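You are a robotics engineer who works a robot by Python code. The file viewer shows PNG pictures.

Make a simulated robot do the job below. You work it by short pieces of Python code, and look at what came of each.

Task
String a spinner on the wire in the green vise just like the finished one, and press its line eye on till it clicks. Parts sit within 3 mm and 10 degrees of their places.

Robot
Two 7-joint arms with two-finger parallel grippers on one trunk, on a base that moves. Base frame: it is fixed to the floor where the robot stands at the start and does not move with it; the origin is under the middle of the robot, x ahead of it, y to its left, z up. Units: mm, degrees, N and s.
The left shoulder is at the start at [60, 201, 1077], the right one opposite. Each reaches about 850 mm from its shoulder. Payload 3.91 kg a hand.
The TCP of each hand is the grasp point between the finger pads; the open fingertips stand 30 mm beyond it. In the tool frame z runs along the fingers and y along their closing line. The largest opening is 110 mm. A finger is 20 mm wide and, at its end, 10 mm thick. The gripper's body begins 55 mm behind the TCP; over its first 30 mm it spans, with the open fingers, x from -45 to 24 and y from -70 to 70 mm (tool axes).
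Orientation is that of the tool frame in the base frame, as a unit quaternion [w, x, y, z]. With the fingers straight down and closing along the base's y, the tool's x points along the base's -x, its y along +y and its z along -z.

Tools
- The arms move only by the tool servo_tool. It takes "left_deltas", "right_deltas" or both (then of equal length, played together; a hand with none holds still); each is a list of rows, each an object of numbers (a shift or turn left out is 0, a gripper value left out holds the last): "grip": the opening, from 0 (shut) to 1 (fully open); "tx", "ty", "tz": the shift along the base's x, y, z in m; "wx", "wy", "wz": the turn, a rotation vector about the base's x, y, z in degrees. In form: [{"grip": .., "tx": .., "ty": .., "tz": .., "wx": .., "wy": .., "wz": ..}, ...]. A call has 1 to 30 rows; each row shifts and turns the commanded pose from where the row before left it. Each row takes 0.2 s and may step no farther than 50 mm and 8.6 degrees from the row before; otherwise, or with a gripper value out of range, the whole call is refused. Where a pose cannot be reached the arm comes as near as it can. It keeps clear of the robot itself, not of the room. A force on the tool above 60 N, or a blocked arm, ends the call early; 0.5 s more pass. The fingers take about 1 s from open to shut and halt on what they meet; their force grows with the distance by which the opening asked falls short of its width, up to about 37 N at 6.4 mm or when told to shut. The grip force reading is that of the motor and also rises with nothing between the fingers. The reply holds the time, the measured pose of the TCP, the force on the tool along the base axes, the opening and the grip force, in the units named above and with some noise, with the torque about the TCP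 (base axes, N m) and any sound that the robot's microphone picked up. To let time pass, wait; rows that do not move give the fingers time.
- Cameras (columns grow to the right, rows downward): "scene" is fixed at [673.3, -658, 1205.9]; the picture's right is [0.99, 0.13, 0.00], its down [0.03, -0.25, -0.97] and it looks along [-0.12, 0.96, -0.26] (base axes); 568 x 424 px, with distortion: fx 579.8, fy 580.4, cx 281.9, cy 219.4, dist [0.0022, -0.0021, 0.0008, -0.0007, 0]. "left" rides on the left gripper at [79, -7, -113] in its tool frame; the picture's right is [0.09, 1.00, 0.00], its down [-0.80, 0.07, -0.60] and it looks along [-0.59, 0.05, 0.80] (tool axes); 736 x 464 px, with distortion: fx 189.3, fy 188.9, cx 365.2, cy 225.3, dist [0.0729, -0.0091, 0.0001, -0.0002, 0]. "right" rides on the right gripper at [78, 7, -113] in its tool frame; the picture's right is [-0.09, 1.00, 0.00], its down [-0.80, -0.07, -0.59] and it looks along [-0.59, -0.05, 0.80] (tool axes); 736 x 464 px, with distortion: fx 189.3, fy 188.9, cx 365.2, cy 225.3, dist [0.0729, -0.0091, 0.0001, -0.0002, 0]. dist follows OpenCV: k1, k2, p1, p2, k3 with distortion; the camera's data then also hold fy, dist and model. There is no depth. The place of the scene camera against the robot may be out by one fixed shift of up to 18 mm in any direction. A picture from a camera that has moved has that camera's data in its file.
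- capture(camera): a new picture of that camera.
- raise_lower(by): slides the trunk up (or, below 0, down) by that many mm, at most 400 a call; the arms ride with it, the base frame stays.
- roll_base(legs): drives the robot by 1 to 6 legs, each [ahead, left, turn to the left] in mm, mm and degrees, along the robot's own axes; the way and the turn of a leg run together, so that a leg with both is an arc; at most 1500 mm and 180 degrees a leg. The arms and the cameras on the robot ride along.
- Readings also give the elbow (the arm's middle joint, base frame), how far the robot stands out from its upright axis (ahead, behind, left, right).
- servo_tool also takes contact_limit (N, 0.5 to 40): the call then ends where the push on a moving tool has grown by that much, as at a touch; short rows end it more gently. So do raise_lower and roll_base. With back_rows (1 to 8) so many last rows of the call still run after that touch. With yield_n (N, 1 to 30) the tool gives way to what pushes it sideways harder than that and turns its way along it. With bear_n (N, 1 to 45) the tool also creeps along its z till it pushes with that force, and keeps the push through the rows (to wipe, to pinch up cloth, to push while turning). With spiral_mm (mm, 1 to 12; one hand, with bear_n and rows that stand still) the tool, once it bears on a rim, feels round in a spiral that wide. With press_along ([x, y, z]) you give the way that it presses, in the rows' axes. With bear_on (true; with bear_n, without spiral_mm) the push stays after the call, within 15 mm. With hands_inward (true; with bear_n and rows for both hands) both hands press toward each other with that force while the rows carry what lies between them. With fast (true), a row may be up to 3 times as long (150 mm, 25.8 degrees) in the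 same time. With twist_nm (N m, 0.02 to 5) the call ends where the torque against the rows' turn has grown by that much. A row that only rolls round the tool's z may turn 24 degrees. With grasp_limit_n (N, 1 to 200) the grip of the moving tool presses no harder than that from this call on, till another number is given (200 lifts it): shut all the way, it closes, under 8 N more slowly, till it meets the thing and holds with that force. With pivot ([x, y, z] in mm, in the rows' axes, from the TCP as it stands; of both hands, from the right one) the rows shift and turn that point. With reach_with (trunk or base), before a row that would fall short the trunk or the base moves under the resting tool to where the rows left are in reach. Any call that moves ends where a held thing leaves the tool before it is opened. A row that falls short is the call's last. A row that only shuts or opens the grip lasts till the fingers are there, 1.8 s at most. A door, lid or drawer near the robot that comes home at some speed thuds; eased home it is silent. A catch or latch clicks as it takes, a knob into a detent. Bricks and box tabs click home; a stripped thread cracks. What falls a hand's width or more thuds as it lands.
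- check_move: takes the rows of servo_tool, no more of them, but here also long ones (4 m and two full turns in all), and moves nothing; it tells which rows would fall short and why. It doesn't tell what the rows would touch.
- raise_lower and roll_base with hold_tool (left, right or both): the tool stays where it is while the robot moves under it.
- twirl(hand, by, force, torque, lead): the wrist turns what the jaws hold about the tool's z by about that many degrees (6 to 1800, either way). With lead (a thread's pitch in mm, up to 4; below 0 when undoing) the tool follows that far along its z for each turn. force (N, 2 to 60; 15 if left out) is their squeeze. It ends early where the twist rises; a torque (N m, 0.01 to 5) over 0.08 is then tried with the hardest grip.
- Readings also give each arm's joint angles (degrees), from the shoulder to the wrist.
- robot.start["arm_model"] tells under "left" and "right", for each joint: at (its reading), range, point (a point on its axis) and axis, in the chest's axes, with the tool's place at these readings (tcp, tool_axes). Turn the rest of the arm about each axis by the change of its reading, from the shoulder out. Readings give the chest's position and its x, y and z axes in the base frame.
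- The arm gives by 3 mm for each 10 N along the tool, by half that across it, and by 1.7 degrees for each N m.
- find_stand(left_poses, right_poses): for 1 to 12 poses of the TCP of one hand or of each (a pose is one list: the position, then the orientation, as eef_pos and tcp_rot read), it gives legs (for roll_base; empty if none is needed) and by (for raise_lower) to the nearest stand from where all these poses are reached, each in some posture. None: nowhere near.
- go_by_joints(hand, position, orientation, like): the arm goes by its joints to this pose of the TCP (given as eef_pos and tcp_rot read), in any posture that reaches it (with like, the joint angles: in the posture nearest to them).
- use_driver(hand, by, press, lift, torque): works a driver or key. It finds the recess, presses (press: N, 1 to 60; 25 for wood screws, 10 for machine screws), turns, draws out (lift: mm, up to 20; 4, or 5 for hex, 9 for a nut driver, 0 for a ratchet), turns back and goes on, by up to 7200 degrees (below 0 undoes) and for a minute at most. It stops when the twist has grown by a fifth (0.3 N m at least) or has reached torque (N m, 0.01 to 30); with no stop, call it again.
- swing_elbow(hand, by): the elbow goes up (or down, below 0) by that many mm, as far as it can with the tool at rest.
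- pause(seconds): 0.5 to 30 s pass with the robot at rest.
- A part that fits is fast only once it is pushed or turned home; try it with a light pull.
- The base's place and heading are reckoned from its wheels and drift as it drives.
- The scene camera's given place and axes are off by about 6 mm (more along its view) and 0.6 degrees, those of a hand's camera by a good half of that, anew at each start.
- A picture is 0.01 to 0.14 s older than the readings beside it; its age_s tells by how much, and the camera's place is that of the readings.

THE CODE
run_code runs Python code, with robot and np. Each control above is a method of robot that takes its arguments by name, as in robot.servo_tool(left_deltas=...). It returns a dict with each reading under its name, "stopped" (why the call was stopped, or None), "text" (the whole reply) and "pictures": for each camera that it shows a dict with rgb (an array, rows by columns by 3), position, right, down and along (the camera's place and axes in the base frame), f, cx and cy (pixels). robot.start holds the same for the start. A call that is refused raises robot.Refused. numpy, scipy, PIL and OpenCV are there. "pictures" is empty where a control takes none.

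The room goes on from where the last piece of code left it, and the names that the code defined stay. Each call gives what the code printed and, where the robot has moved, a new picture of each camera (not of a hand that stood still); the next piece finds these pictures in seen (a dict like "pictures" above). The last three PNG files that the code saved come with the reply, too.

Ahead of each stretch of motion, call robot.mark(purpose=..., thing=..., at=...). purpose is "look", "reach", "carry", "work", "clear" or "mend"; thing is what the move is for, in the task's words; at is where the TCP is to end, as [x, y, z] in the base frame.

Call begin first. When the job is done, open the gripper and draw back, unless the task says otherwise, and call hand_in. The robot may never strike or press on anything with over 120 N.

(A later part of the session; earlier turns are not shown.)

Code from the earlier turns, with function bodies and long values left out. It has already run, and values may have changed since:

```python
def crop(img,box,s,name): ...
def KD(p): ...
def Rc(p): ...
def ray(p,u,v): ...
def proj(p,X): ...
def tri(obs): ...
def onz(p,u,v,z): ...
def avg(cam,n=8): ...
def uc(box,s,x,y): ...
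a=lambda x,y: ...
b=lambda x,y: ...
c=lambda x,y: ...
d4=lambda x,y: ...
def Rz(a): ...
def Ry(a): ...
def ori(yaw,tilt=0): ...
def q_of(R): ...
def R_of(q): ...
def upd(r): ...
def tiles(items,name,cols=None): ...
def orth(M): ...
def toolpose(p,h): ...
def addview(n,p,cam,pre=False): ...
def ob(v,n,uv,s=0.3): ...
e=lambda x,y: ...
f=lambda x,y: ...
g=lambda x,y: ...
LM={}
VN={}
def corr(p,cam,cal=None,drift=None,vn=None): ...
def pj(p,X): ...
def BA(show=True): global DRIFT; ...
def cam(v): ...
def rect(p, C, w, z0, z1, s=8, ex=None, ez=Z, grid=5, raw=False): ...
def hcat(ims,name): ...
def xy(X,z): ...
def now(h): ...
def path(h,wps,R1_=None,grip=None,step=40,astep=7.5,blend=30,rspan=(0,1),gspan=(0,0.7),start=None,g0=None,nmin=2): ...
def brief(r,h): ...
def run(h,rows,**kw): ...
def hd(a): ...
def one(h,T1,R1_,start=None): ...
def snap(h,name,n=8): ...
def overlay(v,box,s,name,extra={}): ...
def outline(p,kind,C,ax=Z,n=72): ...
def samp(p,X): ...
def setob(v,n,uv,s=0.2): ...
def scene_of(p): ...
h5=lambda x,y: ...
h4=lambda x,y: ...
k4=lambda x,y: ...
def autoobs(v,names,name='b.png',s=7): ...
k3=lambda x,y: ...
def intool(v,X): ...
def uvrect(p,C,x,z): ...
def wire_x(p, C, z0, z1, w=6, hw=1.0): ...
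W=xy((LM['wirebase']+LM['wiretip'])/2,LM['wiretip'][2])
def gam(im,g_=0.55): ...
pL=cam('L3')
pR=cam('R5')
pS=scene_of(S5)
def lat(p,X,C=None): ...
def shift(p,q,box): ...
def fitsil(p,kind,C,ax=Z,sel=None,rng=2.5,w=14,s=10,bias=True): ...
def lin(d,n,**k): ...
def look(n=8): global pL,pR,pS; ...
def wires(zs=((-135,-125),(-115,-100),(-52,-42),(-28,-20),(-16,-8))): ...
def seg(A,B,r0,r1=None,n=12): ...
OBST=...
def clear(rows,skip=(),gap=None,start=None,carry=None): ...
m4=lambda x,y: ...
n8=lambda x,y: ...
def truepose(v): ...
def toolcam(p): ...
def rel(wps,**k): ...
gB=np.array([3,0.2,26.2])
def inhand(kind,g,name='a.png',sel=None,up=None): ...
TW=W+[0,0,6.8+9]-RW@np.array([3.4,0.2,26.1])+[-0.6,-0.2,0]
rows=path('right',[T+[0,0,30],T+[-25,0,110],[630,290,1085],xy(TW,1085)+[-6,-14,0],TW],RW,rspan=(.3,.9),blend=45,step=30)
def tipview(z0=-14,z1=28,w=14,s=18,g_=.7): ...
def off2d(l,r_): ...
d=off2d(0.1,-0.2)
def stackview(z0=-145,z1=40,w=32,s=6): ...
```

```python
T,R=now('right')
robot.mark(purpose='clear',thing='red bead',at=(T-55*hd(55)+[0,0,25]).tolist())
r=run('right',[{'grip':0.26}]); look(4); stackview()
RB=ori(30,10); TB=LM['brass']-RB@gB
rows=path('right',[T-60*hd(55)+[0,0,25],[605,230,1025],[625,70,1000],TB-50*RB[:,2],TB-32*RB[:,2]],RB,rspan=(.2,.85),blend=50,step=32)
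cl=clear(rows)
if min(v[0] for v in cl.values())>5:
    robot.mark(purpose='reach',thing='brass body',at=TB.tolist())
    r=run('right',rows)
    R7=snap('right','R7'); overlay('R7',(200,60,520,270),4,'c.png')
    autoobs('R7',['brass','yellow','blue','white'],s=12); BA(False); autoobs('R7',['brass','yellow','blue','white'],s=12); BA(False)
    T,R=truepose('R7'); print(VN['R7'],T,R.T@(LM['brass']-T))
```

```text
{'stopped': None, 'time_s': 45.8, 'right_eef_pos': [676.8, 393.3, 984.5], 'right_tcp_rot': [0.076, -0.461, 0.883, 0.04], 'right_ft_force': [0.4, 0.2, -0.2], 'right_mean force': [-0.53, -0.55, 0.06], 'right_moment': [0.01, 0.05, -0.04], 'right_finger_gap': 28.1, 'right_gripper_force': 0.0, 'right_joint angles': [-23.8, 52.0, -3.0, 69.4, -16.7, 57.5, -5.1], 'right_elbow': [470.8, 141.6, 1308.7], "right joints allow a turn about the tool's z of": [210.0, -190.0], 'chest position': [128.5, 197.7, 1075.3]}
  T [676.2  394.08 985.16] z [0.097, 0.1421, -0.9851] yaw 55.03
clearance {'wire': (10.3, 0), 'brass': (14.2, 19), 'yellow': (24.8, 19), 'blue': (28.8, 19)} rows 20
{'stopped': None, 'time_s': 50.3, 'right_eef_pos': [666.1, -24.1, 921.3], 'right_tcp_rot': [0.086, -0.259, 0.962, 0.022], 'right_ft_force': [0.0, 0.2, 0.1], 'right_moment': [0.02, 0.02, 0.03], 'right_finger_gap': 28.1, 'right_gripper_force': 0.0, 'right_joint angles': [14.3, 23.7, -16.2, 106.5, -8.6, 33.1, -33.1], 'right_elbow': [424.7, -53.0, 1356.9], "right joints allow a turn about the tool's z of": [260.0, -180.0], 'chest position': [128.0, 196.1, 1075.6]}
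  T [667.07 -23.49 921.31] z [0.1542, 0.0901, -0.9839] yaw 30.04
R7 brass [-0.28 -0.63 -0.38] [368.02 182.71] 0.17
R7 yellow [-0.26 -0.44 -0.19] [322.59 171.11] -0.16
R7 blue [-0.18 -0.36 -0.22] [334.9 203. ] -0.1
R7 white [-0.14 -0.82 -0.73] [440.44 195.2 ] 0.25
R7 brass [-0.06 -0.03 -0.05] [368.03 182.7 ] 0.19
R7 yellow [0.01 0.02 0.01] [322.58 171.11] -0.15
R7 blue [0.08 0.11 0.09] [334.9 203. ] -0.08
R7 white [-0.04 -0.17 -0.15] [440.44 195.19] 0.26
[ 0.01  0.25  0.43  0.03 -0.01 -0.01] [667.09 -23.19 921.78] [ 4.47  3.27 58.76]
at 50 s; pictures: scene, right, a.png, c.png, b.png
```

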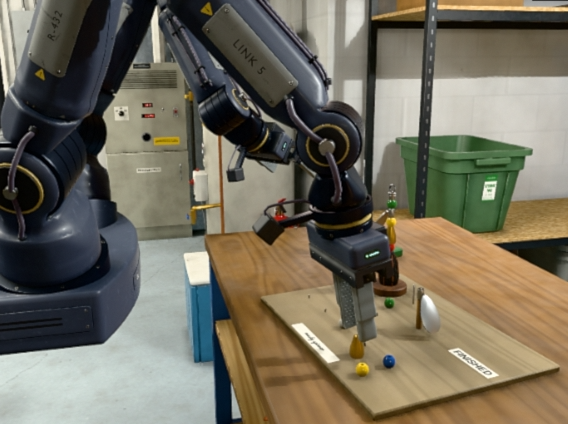

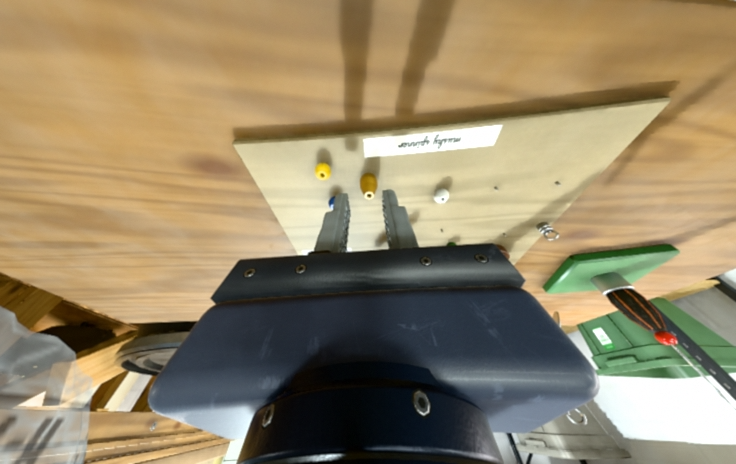

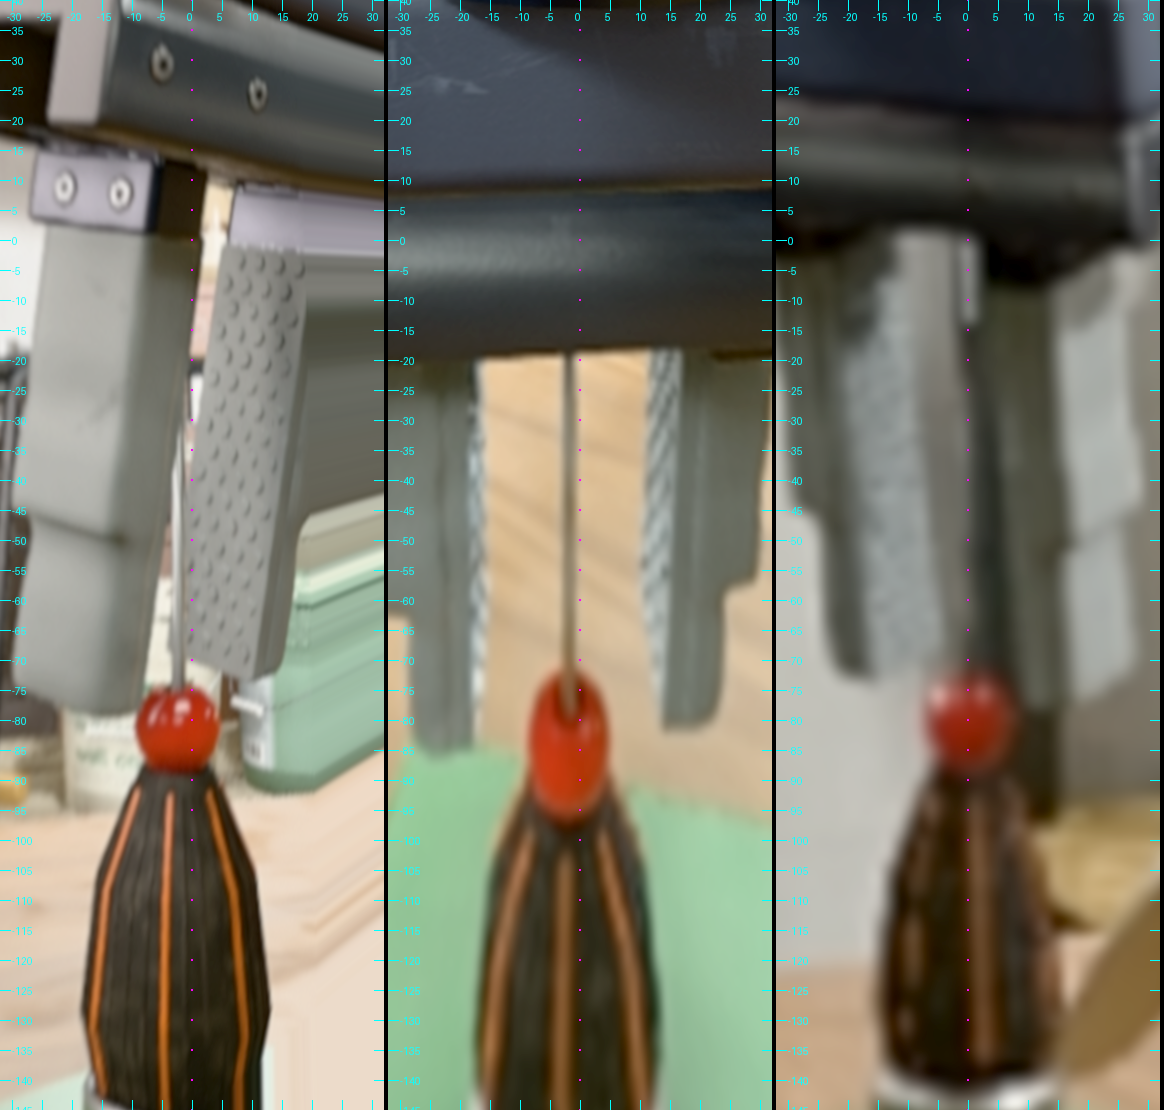

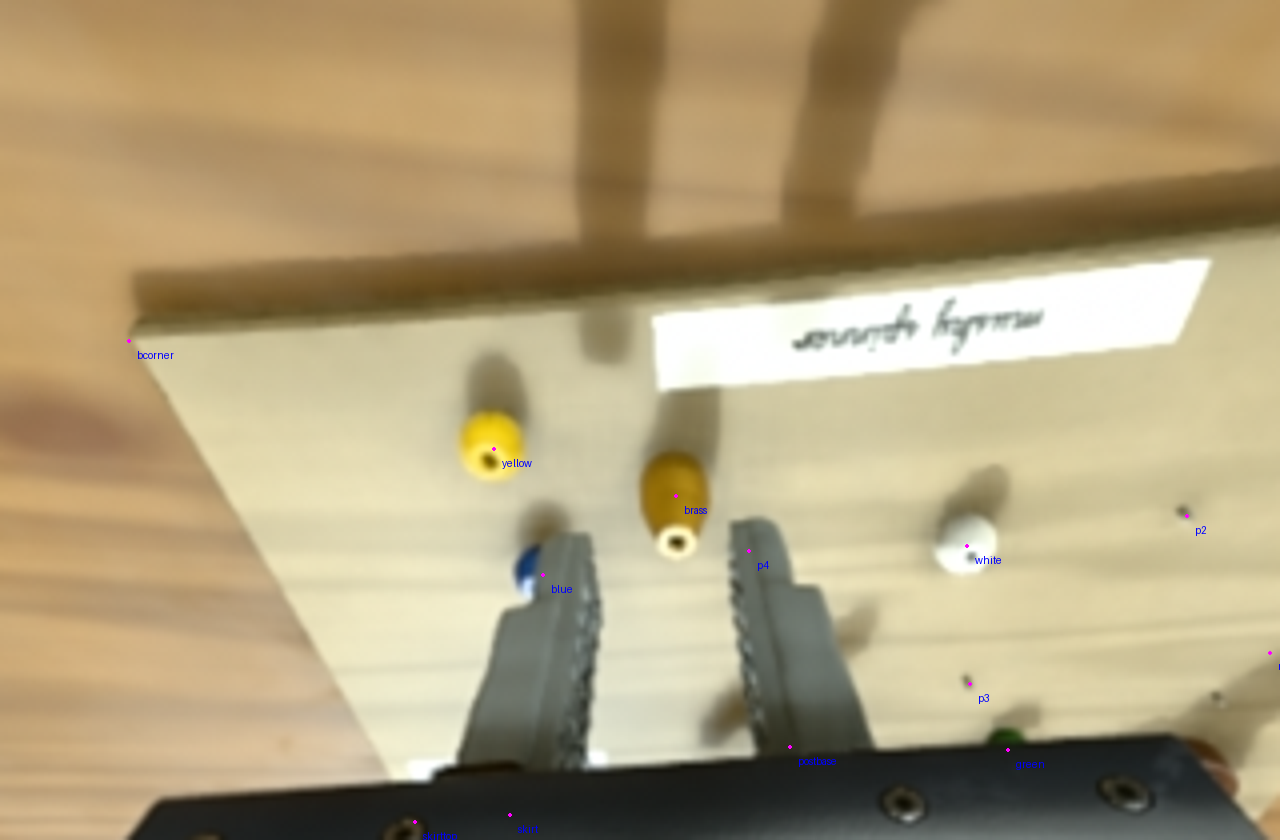

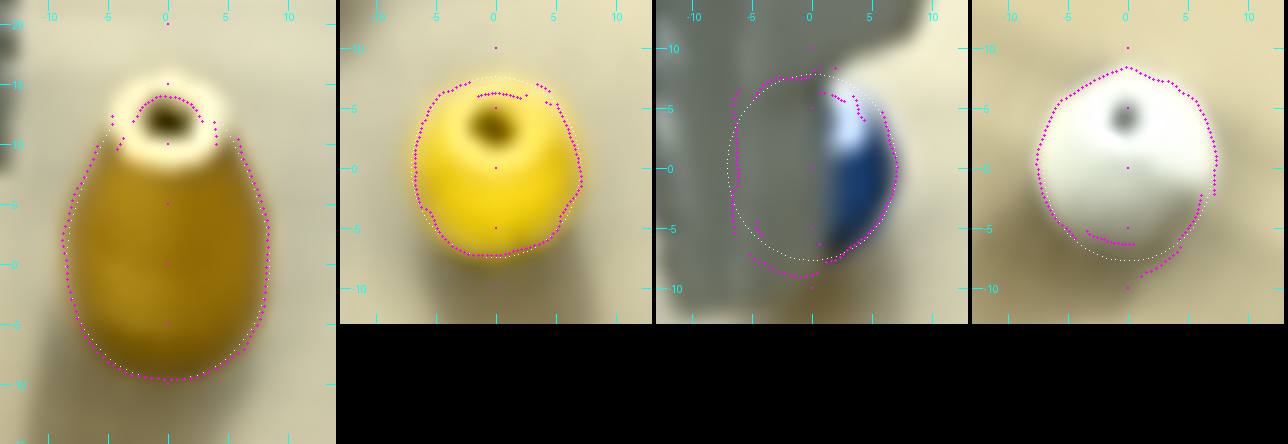

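```python
OBST.pop('red')
d=LM['brass']+[0,0,0.3]-R@gB-T; print(d)
r=run('right',rel([[d[0],d[1],d[2]*.4],d],step=5,blend=6),contact_limit=3)
gg=inhand('brass',gB,'b.png')
if not r['stopped'] and abs(gg[1]-.2)<0.7:
    r=run('right',[{'grip':0.0}],grasp_limit_n=14); gg=inhand('brass',gB,sel=lambda q:np.abs(q[:,0])<7.5)
```

```text
[  2.24   4.89 -31.99]
{'stopped': "stopped in row 9 (right hand): the force on the tool changed by as much as was asked; the commanded pose now lies on the row's line, as far along as the tool got", 'time_s': 52.8, 'right_eef_pos': [668.0, -19.5, 891.4], 'right_tcp_rot': [0.086, -0.259, 0.962, 0.022], 'right_ft_force': [-0.1, 0.0, 0.0], 'right_moment': [-0.02, 0.01, -0.01], 'right_finger_gap': 28.1, 'right_gripper_force': 0.3, 'right_joint angles': [15.6, 28.0, -15.6, 107.0, -8.0, 28.2, -33.2], 'right_elbow': [447.2, -52.6, 1342.4], "right joints allow a turn about the tool's z of": [260.0, -180.0], 'chest position': [128.0, 196.1, 1075.6], 'stopped in row 9 (right hand)': "the force on the tool changed by as much as was asked; the commanded pose now lies on the row's line, as far along as the tool got"}
  T [669.17 -18.54 889.76] z [0.154, 0.0872, -0.9842] yaw 29.99
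in tool [ 3.29 -0.89 26.15] [363.92 200.65] 0.2
at 53 s; pictures: scene, right, b.png
```

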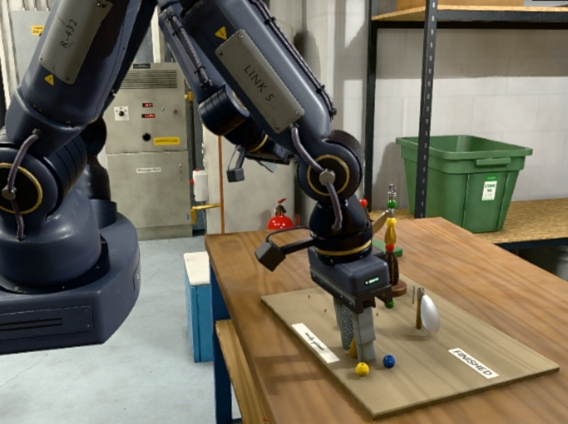

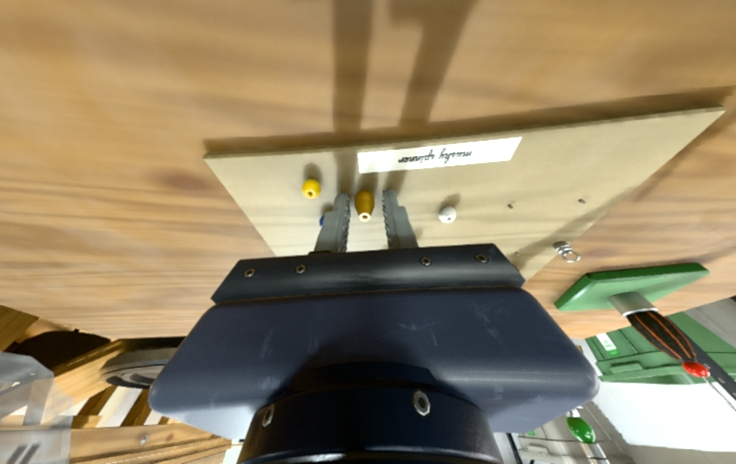

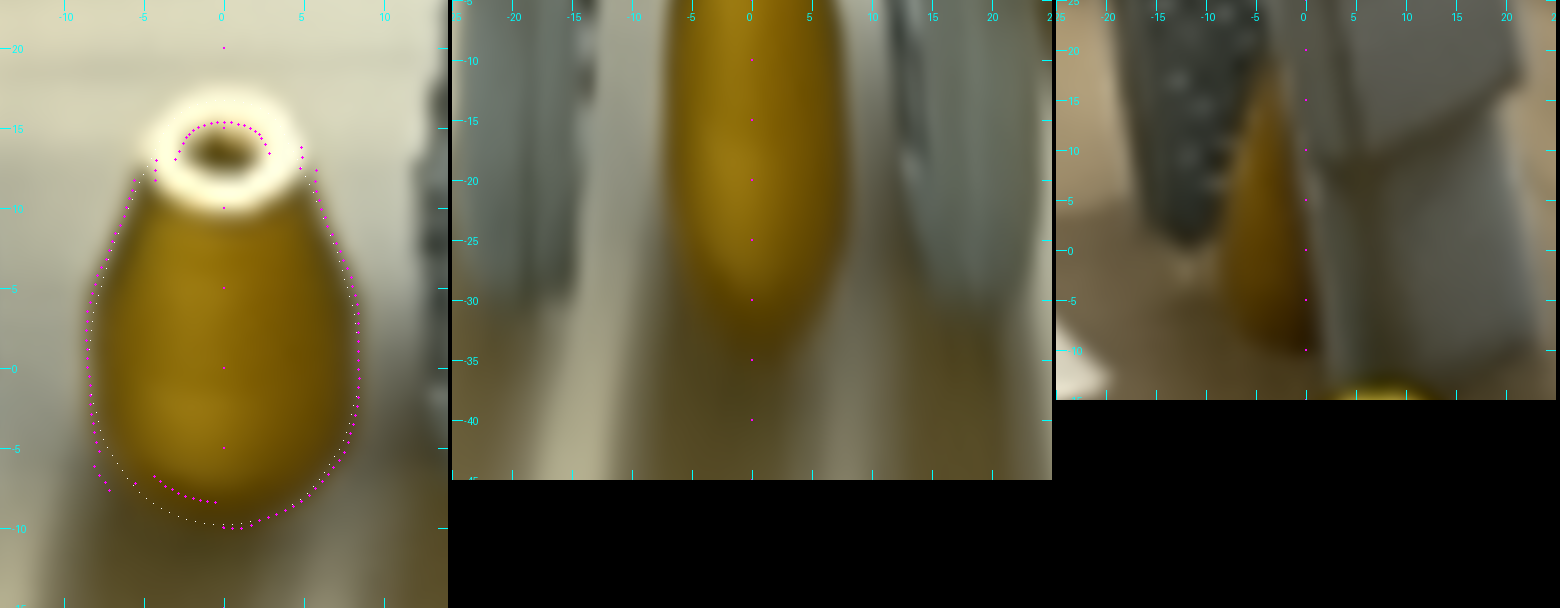

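```python
T,R=now('right')
r=run('right',lin(-1.05*R[:,1]+[0,0,.3],2)+[{'grip':0.0}],grasp_limit_n=14); gg=inhand('brass',gB,sel=lambda q:np.abs(q[:,0])<7.5)
T,R=now('right'); RW=ori(55,10.1)
TRED=np.array([676.7,393.2,1061.5])  # TCP with the red bead's underside at the tip
TW=TRED+[0,0,7.5]
rows=path('right',[T+[0,0,35],T+[-25,40,130],[625,270,1085],xy(TW,1082)+[-6,-14,0],TW],RW,rspan=(.2,.9),blend=45,step=32)
cl=clear(rows,skip=('brass',),carry=((-6,-9,5),(12,9,34)))
```

```text
{'stopped': None, 'time_s': 55.8, 'right_eef_pos': [667.8, -18.9, 889.5], 'right_tcp_rot': [0.083, -0.259, 0.962, 0.021], 'right_ft_force': [0.2, -0.2, 0.3], 'right_moment': [0.0, 0.0, -0.03], 'right_finger_gap': 17.2, 'right_gripper_force': 10.0, 'right_joint angles': [15.3, 28.0, -15.9, 107.1, -8.3, 28.3, -32.9], 'right_elbow': [446.8, -50.0, 1341.4], "right joints allow a turn about the tool's z of": [260.0, -180.0], 'chest position': [128.0, 196.1, 1075.6]}
  T [666.72 -18.03 890.66] z [0.1526, 0.083, -0.9848] yaw 30.01
in tool [ 1.13  0.06 26.53] [365.27 202.57] -0.55
clearance {'blue': (15.7, 0), 'yellow': (17.0, 0), 'wire': (3.5, 21)} rows 22
at 56 s; pictures: scene, right, a.png
```

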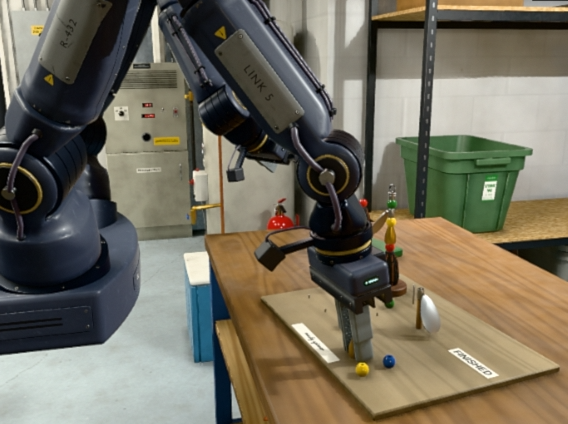

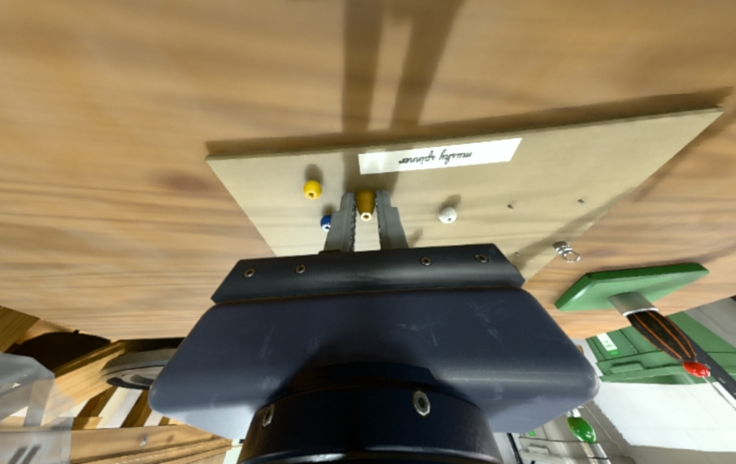

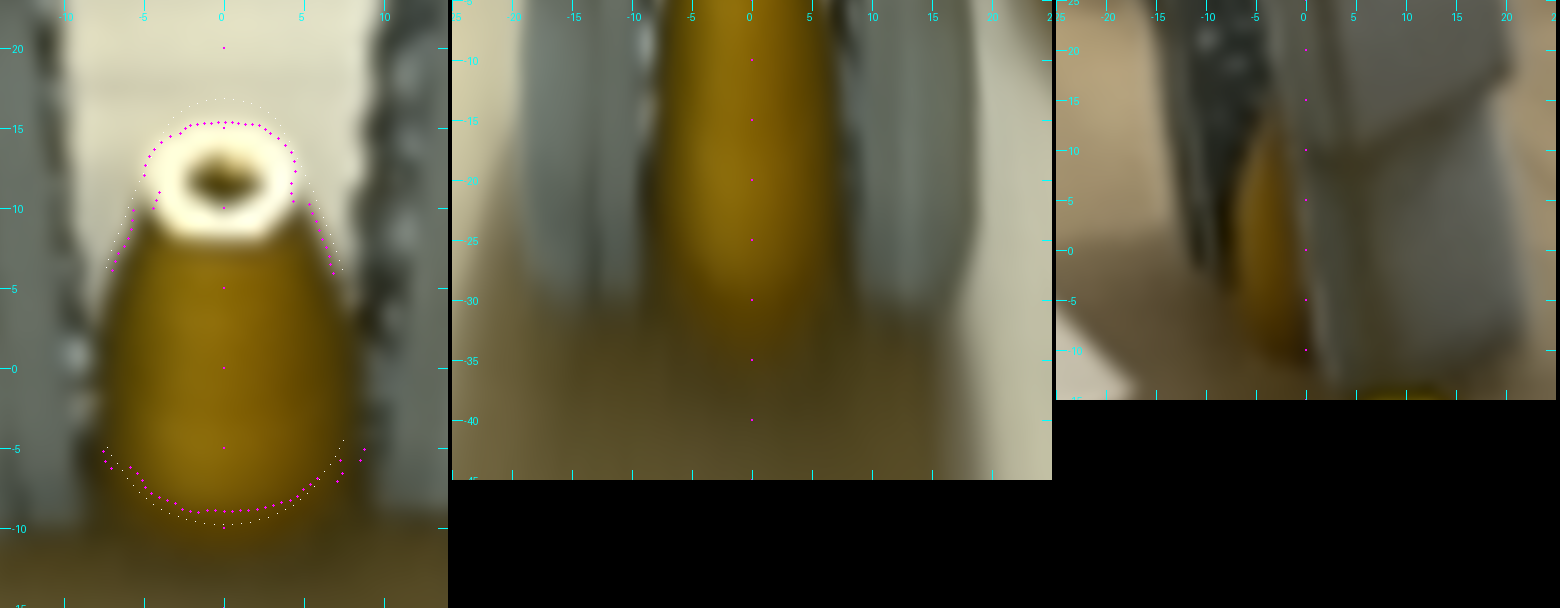

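```python
TW=TRED+[0,0,9]; T=np.array([668.3,-18.8,890.3])
rows=path('right',[T+[0,0,35],T+[-25,40,130],[625,270,1085],xy(TW,1084)+[-6,-14,0],TW],RW,rspan=(.2,.9),blend=45,step=32,start=(T,R))
robot.mark(purpose='carry',thing='brass body',at=(TRED-[0,0,71]).tolist())
r=run('right',rows); look(); wires(((-52,-42),(-28,-20),(-16,-8))); tipview(-14,42,14,16)
```

```text
{'stopped': None, 'time_s': 61.4, 'right_eef_pos': [676.3, 393.6, 1070.4], 'right_tcp_rot': [0.077, -0.459, 0.884, 0.043], 'right_ft_force': [-0.3, 0.5, 0.1], 'right_moment': [0.0, -0.01, 0.06], 'right_finger_gap': 17.0, 'right_gripper_force': 11.7, 'right_joint angles': [-24.9, 47.3, 0.0, 62.0, -17.3, 69.9, -5.1], 'right_elbow': [457.2, 124.2, 1328.0], "right joints allow a turn about the tool's z of": [210.0, -180.0], 'chest position': [128.7, 196.2, 1076.9]}
  T [ 676.27  393.44 1070.43] z [0.0984, 0.1459, -0.9844] yaw 54.91
L [(-52, -1.55, 1.6, 22.7), (-28, -1.0, 2.5, 31.6), (-16, -1.35, 1.6, 11.5)]
R [(-52, -0.6, 2.3, 5.9), (-28, -0.6, 2.5, 6.5), (-16, -0.6, 2.5, 6.4)]
at 61 s; pictures: scene, right, a.png
```

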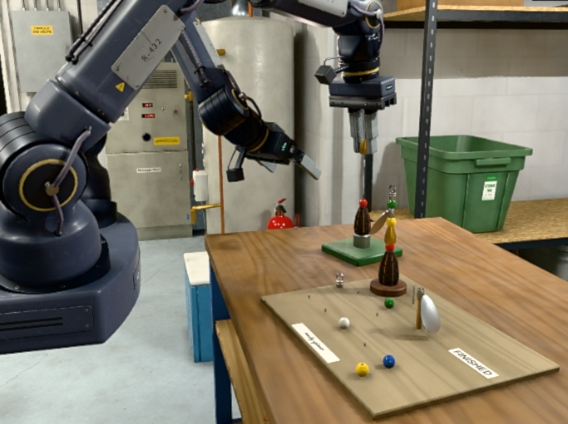

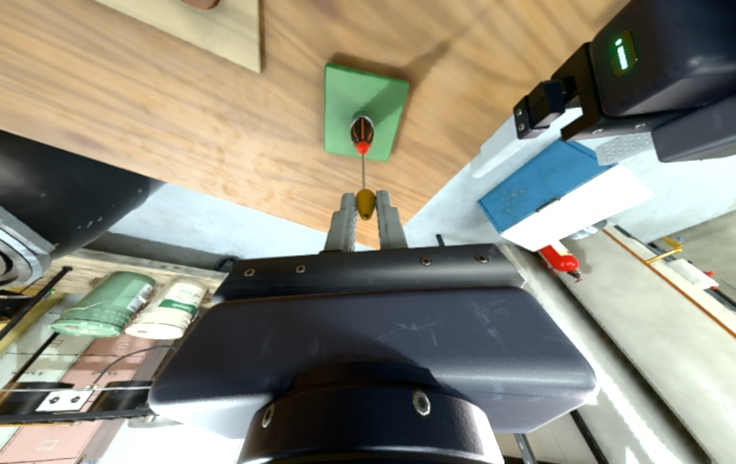

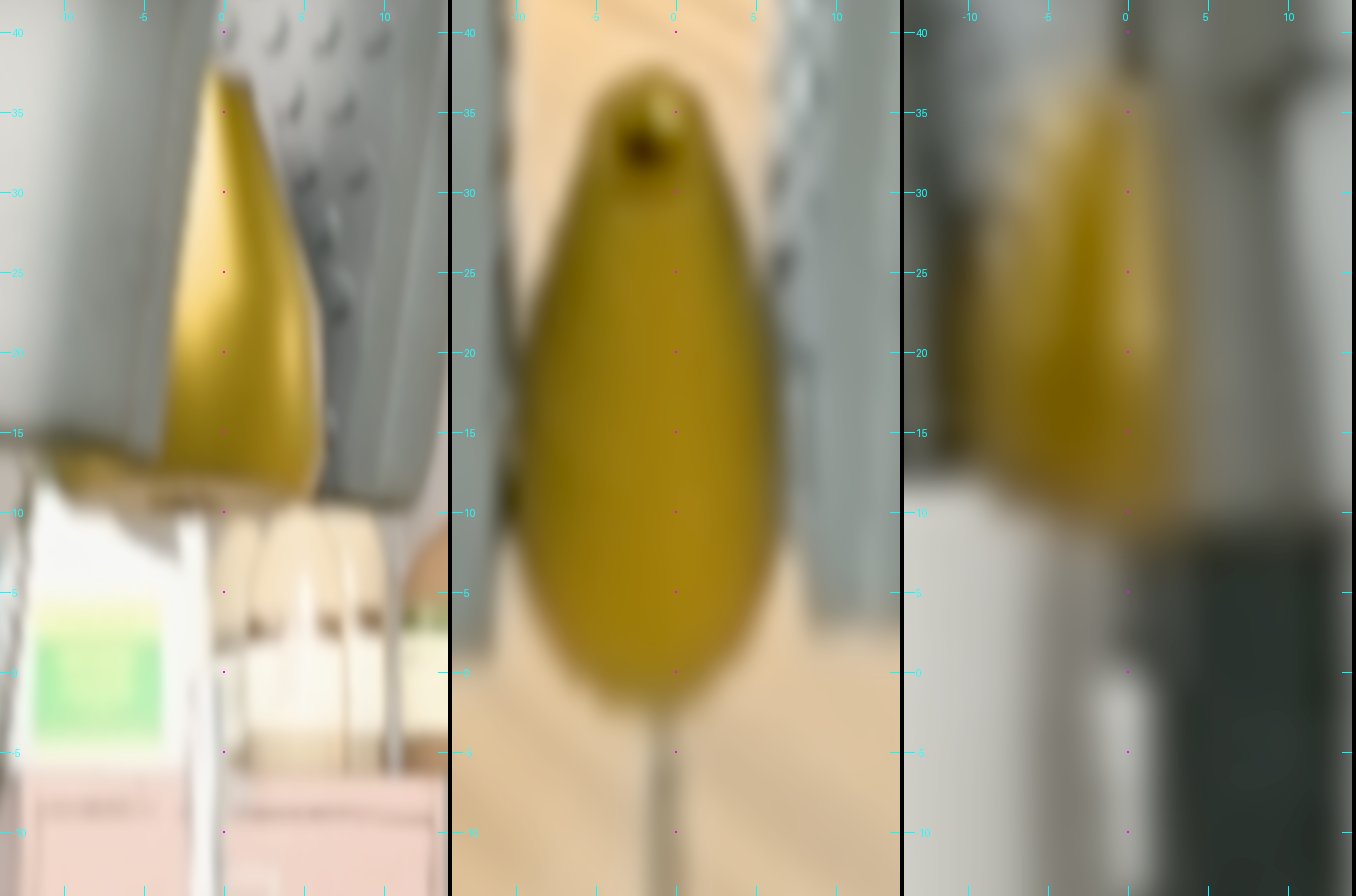

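```python
d=off2d(1.15,1.1); print(d)
r=run('right',lin([d[0],d[1],-7.5],3)); look(); wires(((-52,-42),(-28,-20),(-16,-8))); tipview(-20,18,12,20)
```

```text
[ 0.5  -1.12]
{'stopped': None, 'time_s': 62.3, 'right_eef_pos': [677.9, 391.1, 1064.7], 'right_tcp_rot': [0.077, -0.459, 0.884, 0.043], 'right_ft_force': [-0.3, 0.0, -0.2], 'right_moment': [0.01, 0.0, 0.01], 'right_finger_gap': 17.0, 'right_gripper_force': 11.7, 'right_joint angles': [-24.5, 47.4, -0.1, 62.8, -17.4, 68.8, -5.2], 'right_elbow': [459.5, 123.5, 1327.9], "right joints allow a turn about the tool's z of": [210.0, -180.0], 'chest position': [128.8, 196.2, 1076.9]}
  T [ 676.82  391.8  1064.12] z [0.0983, 0.1471, -0.9842] yaw 54.95
L [(-52, -1.75, 1.6, 22.4), (-28, -1.1, 2.5, 31.2), (-16, -1.45, 1.6, 11.8)]
R [(-52, -1.35, 2.2, 5.0), (-28, -1.35, 2.2, 7.3), (-16, -1.5, 2.1, 6.3)]
at 62 s; pictures: scene, right, a.png
```

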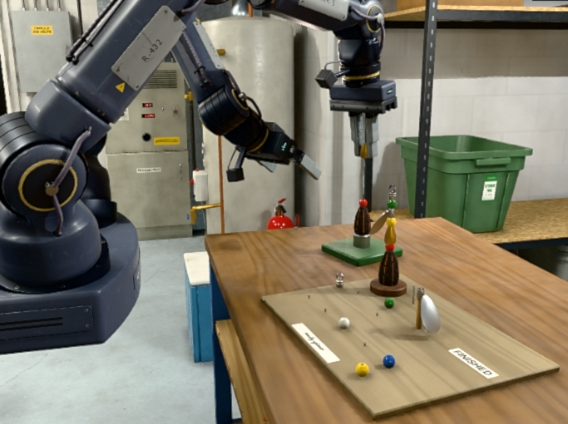

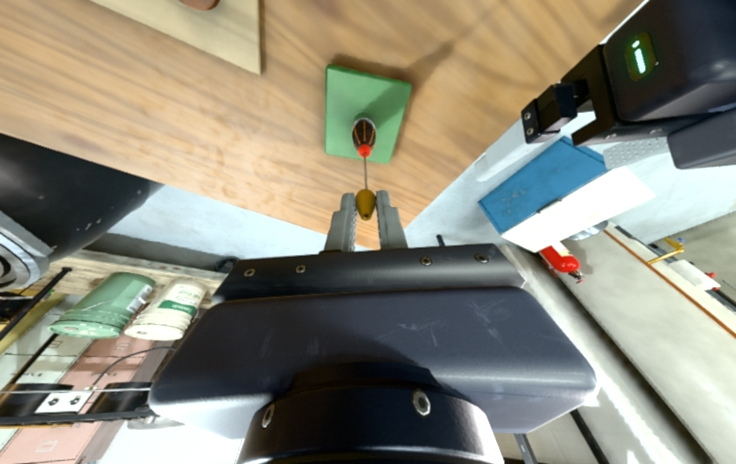

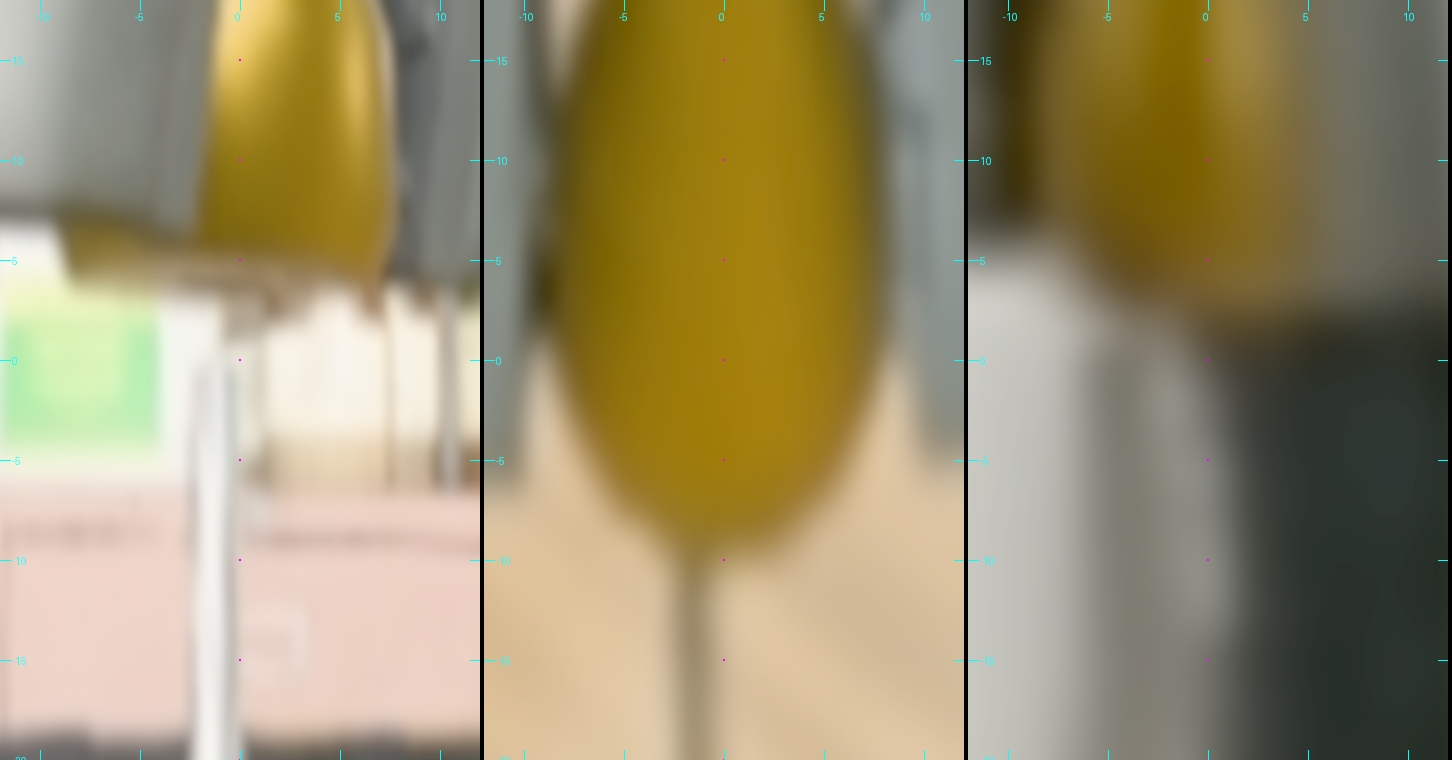

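```python
d=off2d(-0.6,-1.25)*.7; print(d)
r=run('right',lin([d[0],d[1],-1.5],2),contact_limit=3); look(); wires(((-52,-42),(-28,-20),(-18,-13))); tipview(-20,18,12,20)
```

```text
[-0.82  0.37]
{'stopped': None, 'time_s': 63.7, 'right_eef_pos': [678.4, 391.3, 1061.5], 'right_tcp_rot': [0.077, -0.459, 0.884, 0.042], 'right_ft_force': [-0.2, 0.4, 0.7], 'right_moment': [0.02, 0.03, 0.02], 'right_finger_gap': 17.0, 'right_gripper_force': 11.3, 'right_joint angles': [-24.6, 47.5, -0.1, 63.0, -17.4, 68.5, -5.0], 'right_elbow': [460.0, 125.1, 1327.6], "right joints allow a turn about the tool's z of": [210.0, -180.0], 'chest position': [128.8, 196.2, 1076.9]}
  T [ 675.88  393.19 1062.73] z [0.0998, 0.1459, -0.9842] yaw 54.85
L [(-52, -1.55, 1.6, 22.1), (-28, -1.0, 2.5, 31.0), (-18, -1.35, 1.6, 12.4)]
R [(-52, -2.1, 2.1, 5.1), (-28, -1.95, 2.0, 7.5), (-18, -2.25, 2.4, 7.2)]
at 64 s; pictures: scene, a.png
```

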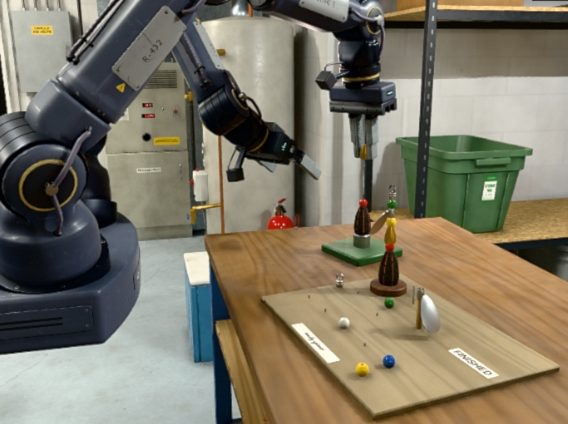

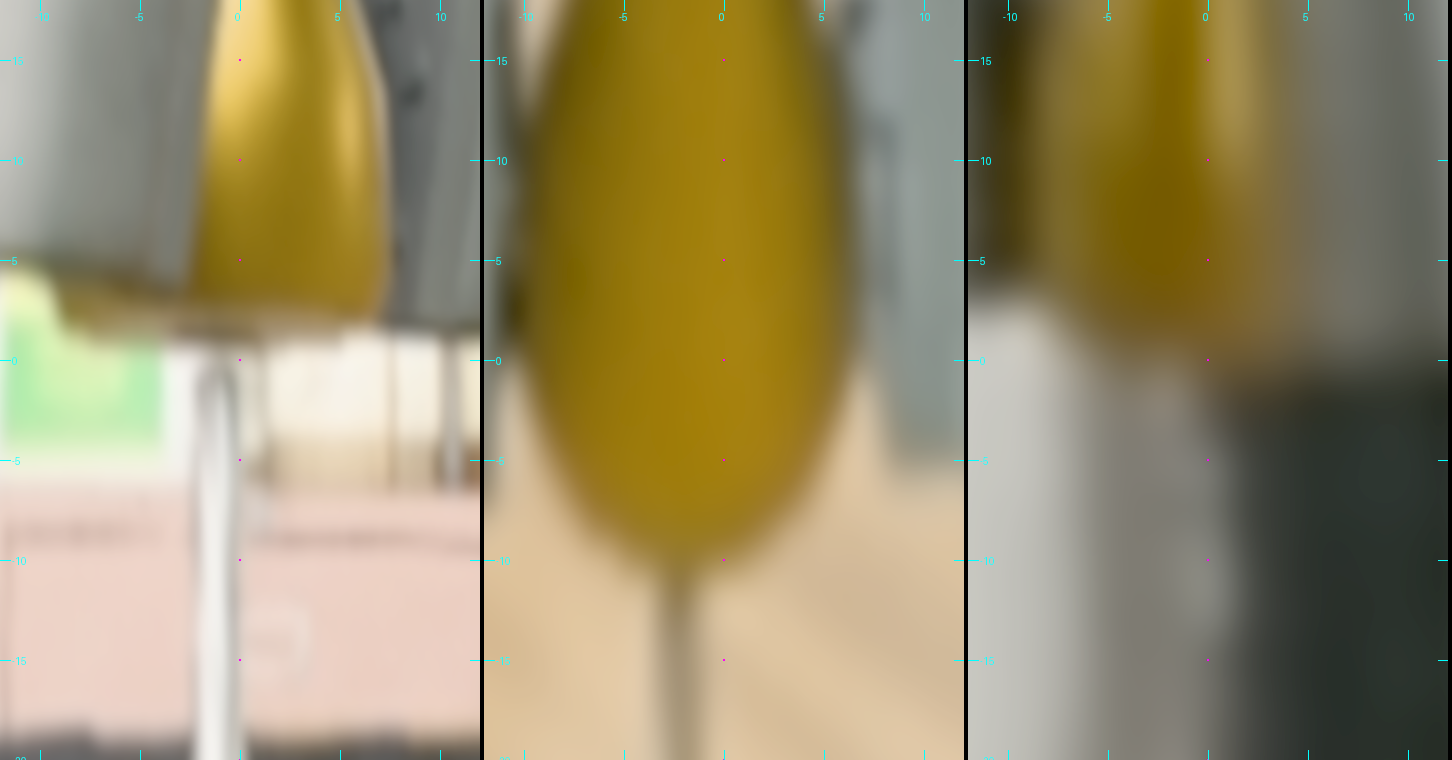

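```python
r=run('right',lin([-0.25,0.15,-1],1)+lin([0,0,-5],5)+lin([0,0,-12],4)+lin([0,0,-55.5],12),contact_limit=6); look(); stackview()
```

```text
{'stopped': None, 'time_s': 68.6, 'right_eef_pos': [675.7, 392.3, 989.1], 'right_tcp_rot': [0.076, -0.459, 0.884, 0.043], 'right_ft_force': [-0.2, -0.3, -1.0], 'right_moment': [-0.01, 0.0, -0.01], 'right_finger_gap': 17.0, 'right_gripper_force': 11.9, 'right_joint angles': [-22.7, 51.4, -0.9, 69.6, -18.3, 57.9, -4.1], 'right_elbow': [473.0, 133.6, 1309.8], "right joints allow a turn about the tool's z of": [210.0, -190.0], 'chest position': [128.8, 196.2, 1076.9]}
  T [676.56 392.28 989.85] z [0.0966, 0.145, -0.9847] yaw 54.94
at 69 s; pictures: scene, right, a.png
```

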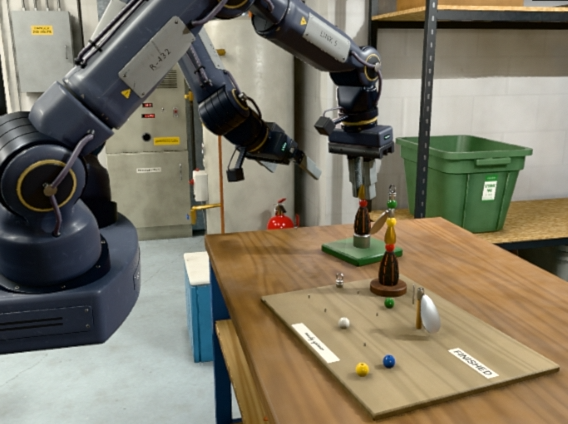

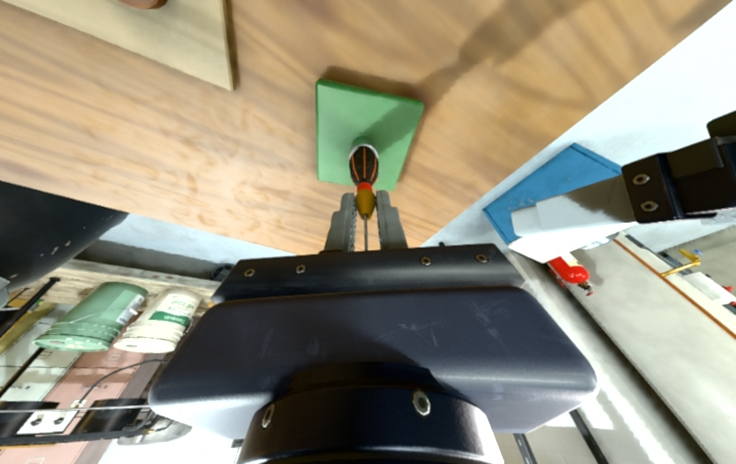

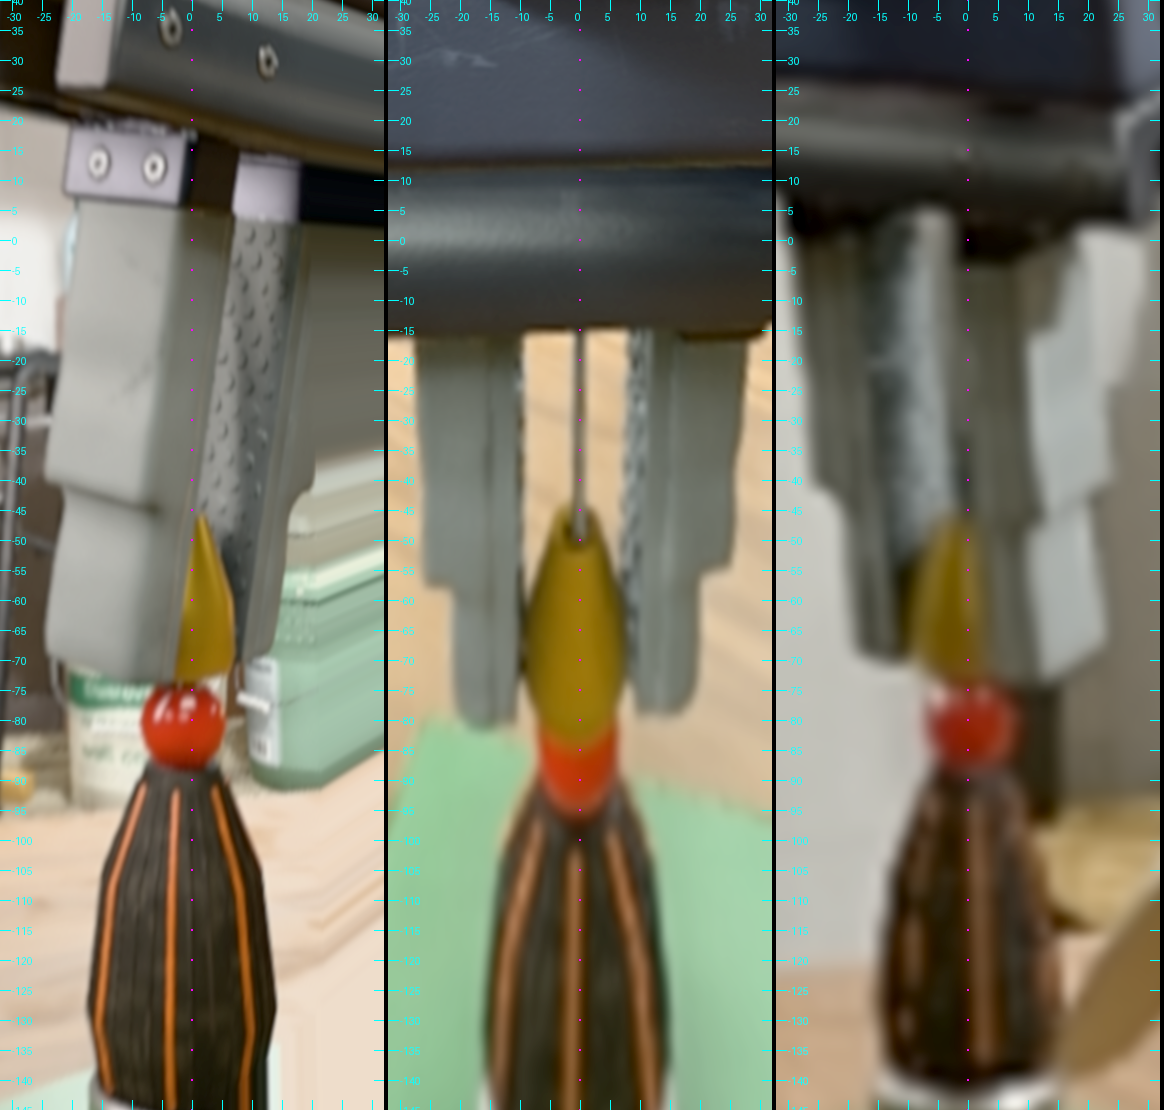

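```python
OBST.pop('brass'); OBST['wire']+=seg(xy(W,900),xy(W,975),14,8)
T,R=now('right')
robot.mark(purpose='clear',thing='brass body',at=(T-55*hd(55)+[0,0,25]).tolist())
r=run('right',[{'grip':0.26}])
gB=np.array([3,0.2,27.2]); RB=ori(30,10); TB=LM['yellow']-RB@gB
rows=path('right',[T-60*hd(55)+[0,0,25],[605,230,1025],[630,40,995],TB-45*RB[:,2]+[0,2,0],TB-18*RB[:,2]+[0,2,0]],RB,rspan=(.2,.85),blend=50,step=32)
cl=clear(rows)
robot.mark(purpose='reach',thing='yellow bead',at=TB.tolist())
r=run('right',rows)
R8=snap('right','R8'); overlay('R8',(200,60,520,270),4,'c.png')
autoobs('R8',['yellow','white'],s=12); BA(False); autoobs('R8',['yellow','blue','white'],s=12); BA(False)
T,R=truepose('R8'); print(VN['R8'],T,R.T@(LM['yellow']-T))
```

```text
{'stopped': None, 'time_s': 69.4, 'right_eef_pos': [675.6, 392.6, 989.5], 'right_tcp_rot': [0.075, -0.46, 0.883, 0.044], 'right_ft_force': [-0.5, 0.3, 0.3], 'right_mean force': [0.17, -0.11, -0.05], 'right_moment': [0.04, -0.04, -0.02], 'right_finger_gap': 29.0, 'right_gripper_force': 0.0, 'right_joint angles': [-22.6, 51.4, -0.8, 69.6, -18.2, 58.0, -4.3], 'right_elbow': [473.0, 133.6, 1309.8], "right joints allow a turn about the tool's z of": [210.0, -190.0], 'chest position': [128.7, 196.2, 1076.9]}
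  T [676.25 393.33 990.47] z [0.0938, 0.1474, -0.9846] yaw 55.06
clearance {'wire': (3.7, 0), 'yellow': (12.7, 21), 'blue': (27.7, 21)} rows 22
{'stopped': None, 'time_s': 74.1, 'right_eef_pos': [673.2, -64.9, 906.2], 'right_tcp_rot': [0.085, -0.258, 0.962, 0.02], 'right_ft_force': [0.5, 0.2, 0.5], 'right_moment': [0.02, -0.01, -0.01], 'right_finger_gap': 29.0, 'right_gripper_force': 0.1, 'right_joint angles': [22.1, 25.5, -14.3, 103.7, -6.2, 32.7, -40.7], 'right_elbow': [433.1, -68.0, 1342.8], "right joints allow a turn about the tool's z of": [270.0, -170.0], 'chest position': [127.8, 195.5, 1076.1]}
  T [672.09 -63.37 906.06] z [0.1561, 0.0851, -0.9841] yaw 29.98
R8 yellow [-0.23  0.21 -0.09] [365.65 192.22] -0.18
R8 white [-0.36 -0.02 -0.21] [481.05 214.06] 0.06
R8 yellow [0.02 0.06 0.03] [365.65 192.23] -0.18
R8 blue [-0.02  0.07  0.02] [371.96 220.98] -0.32
R8 white [-0.06 -0.04 -0.08] [481.04 214.06] 0.06
[ 0.11 -0.14  0.14  0.01 -0.01 -0.02] [672.22 -63.51 906.22] [ 2.31  0.61 43.49]
at 74 s; pictures: scene, right, c.png, b.png
```

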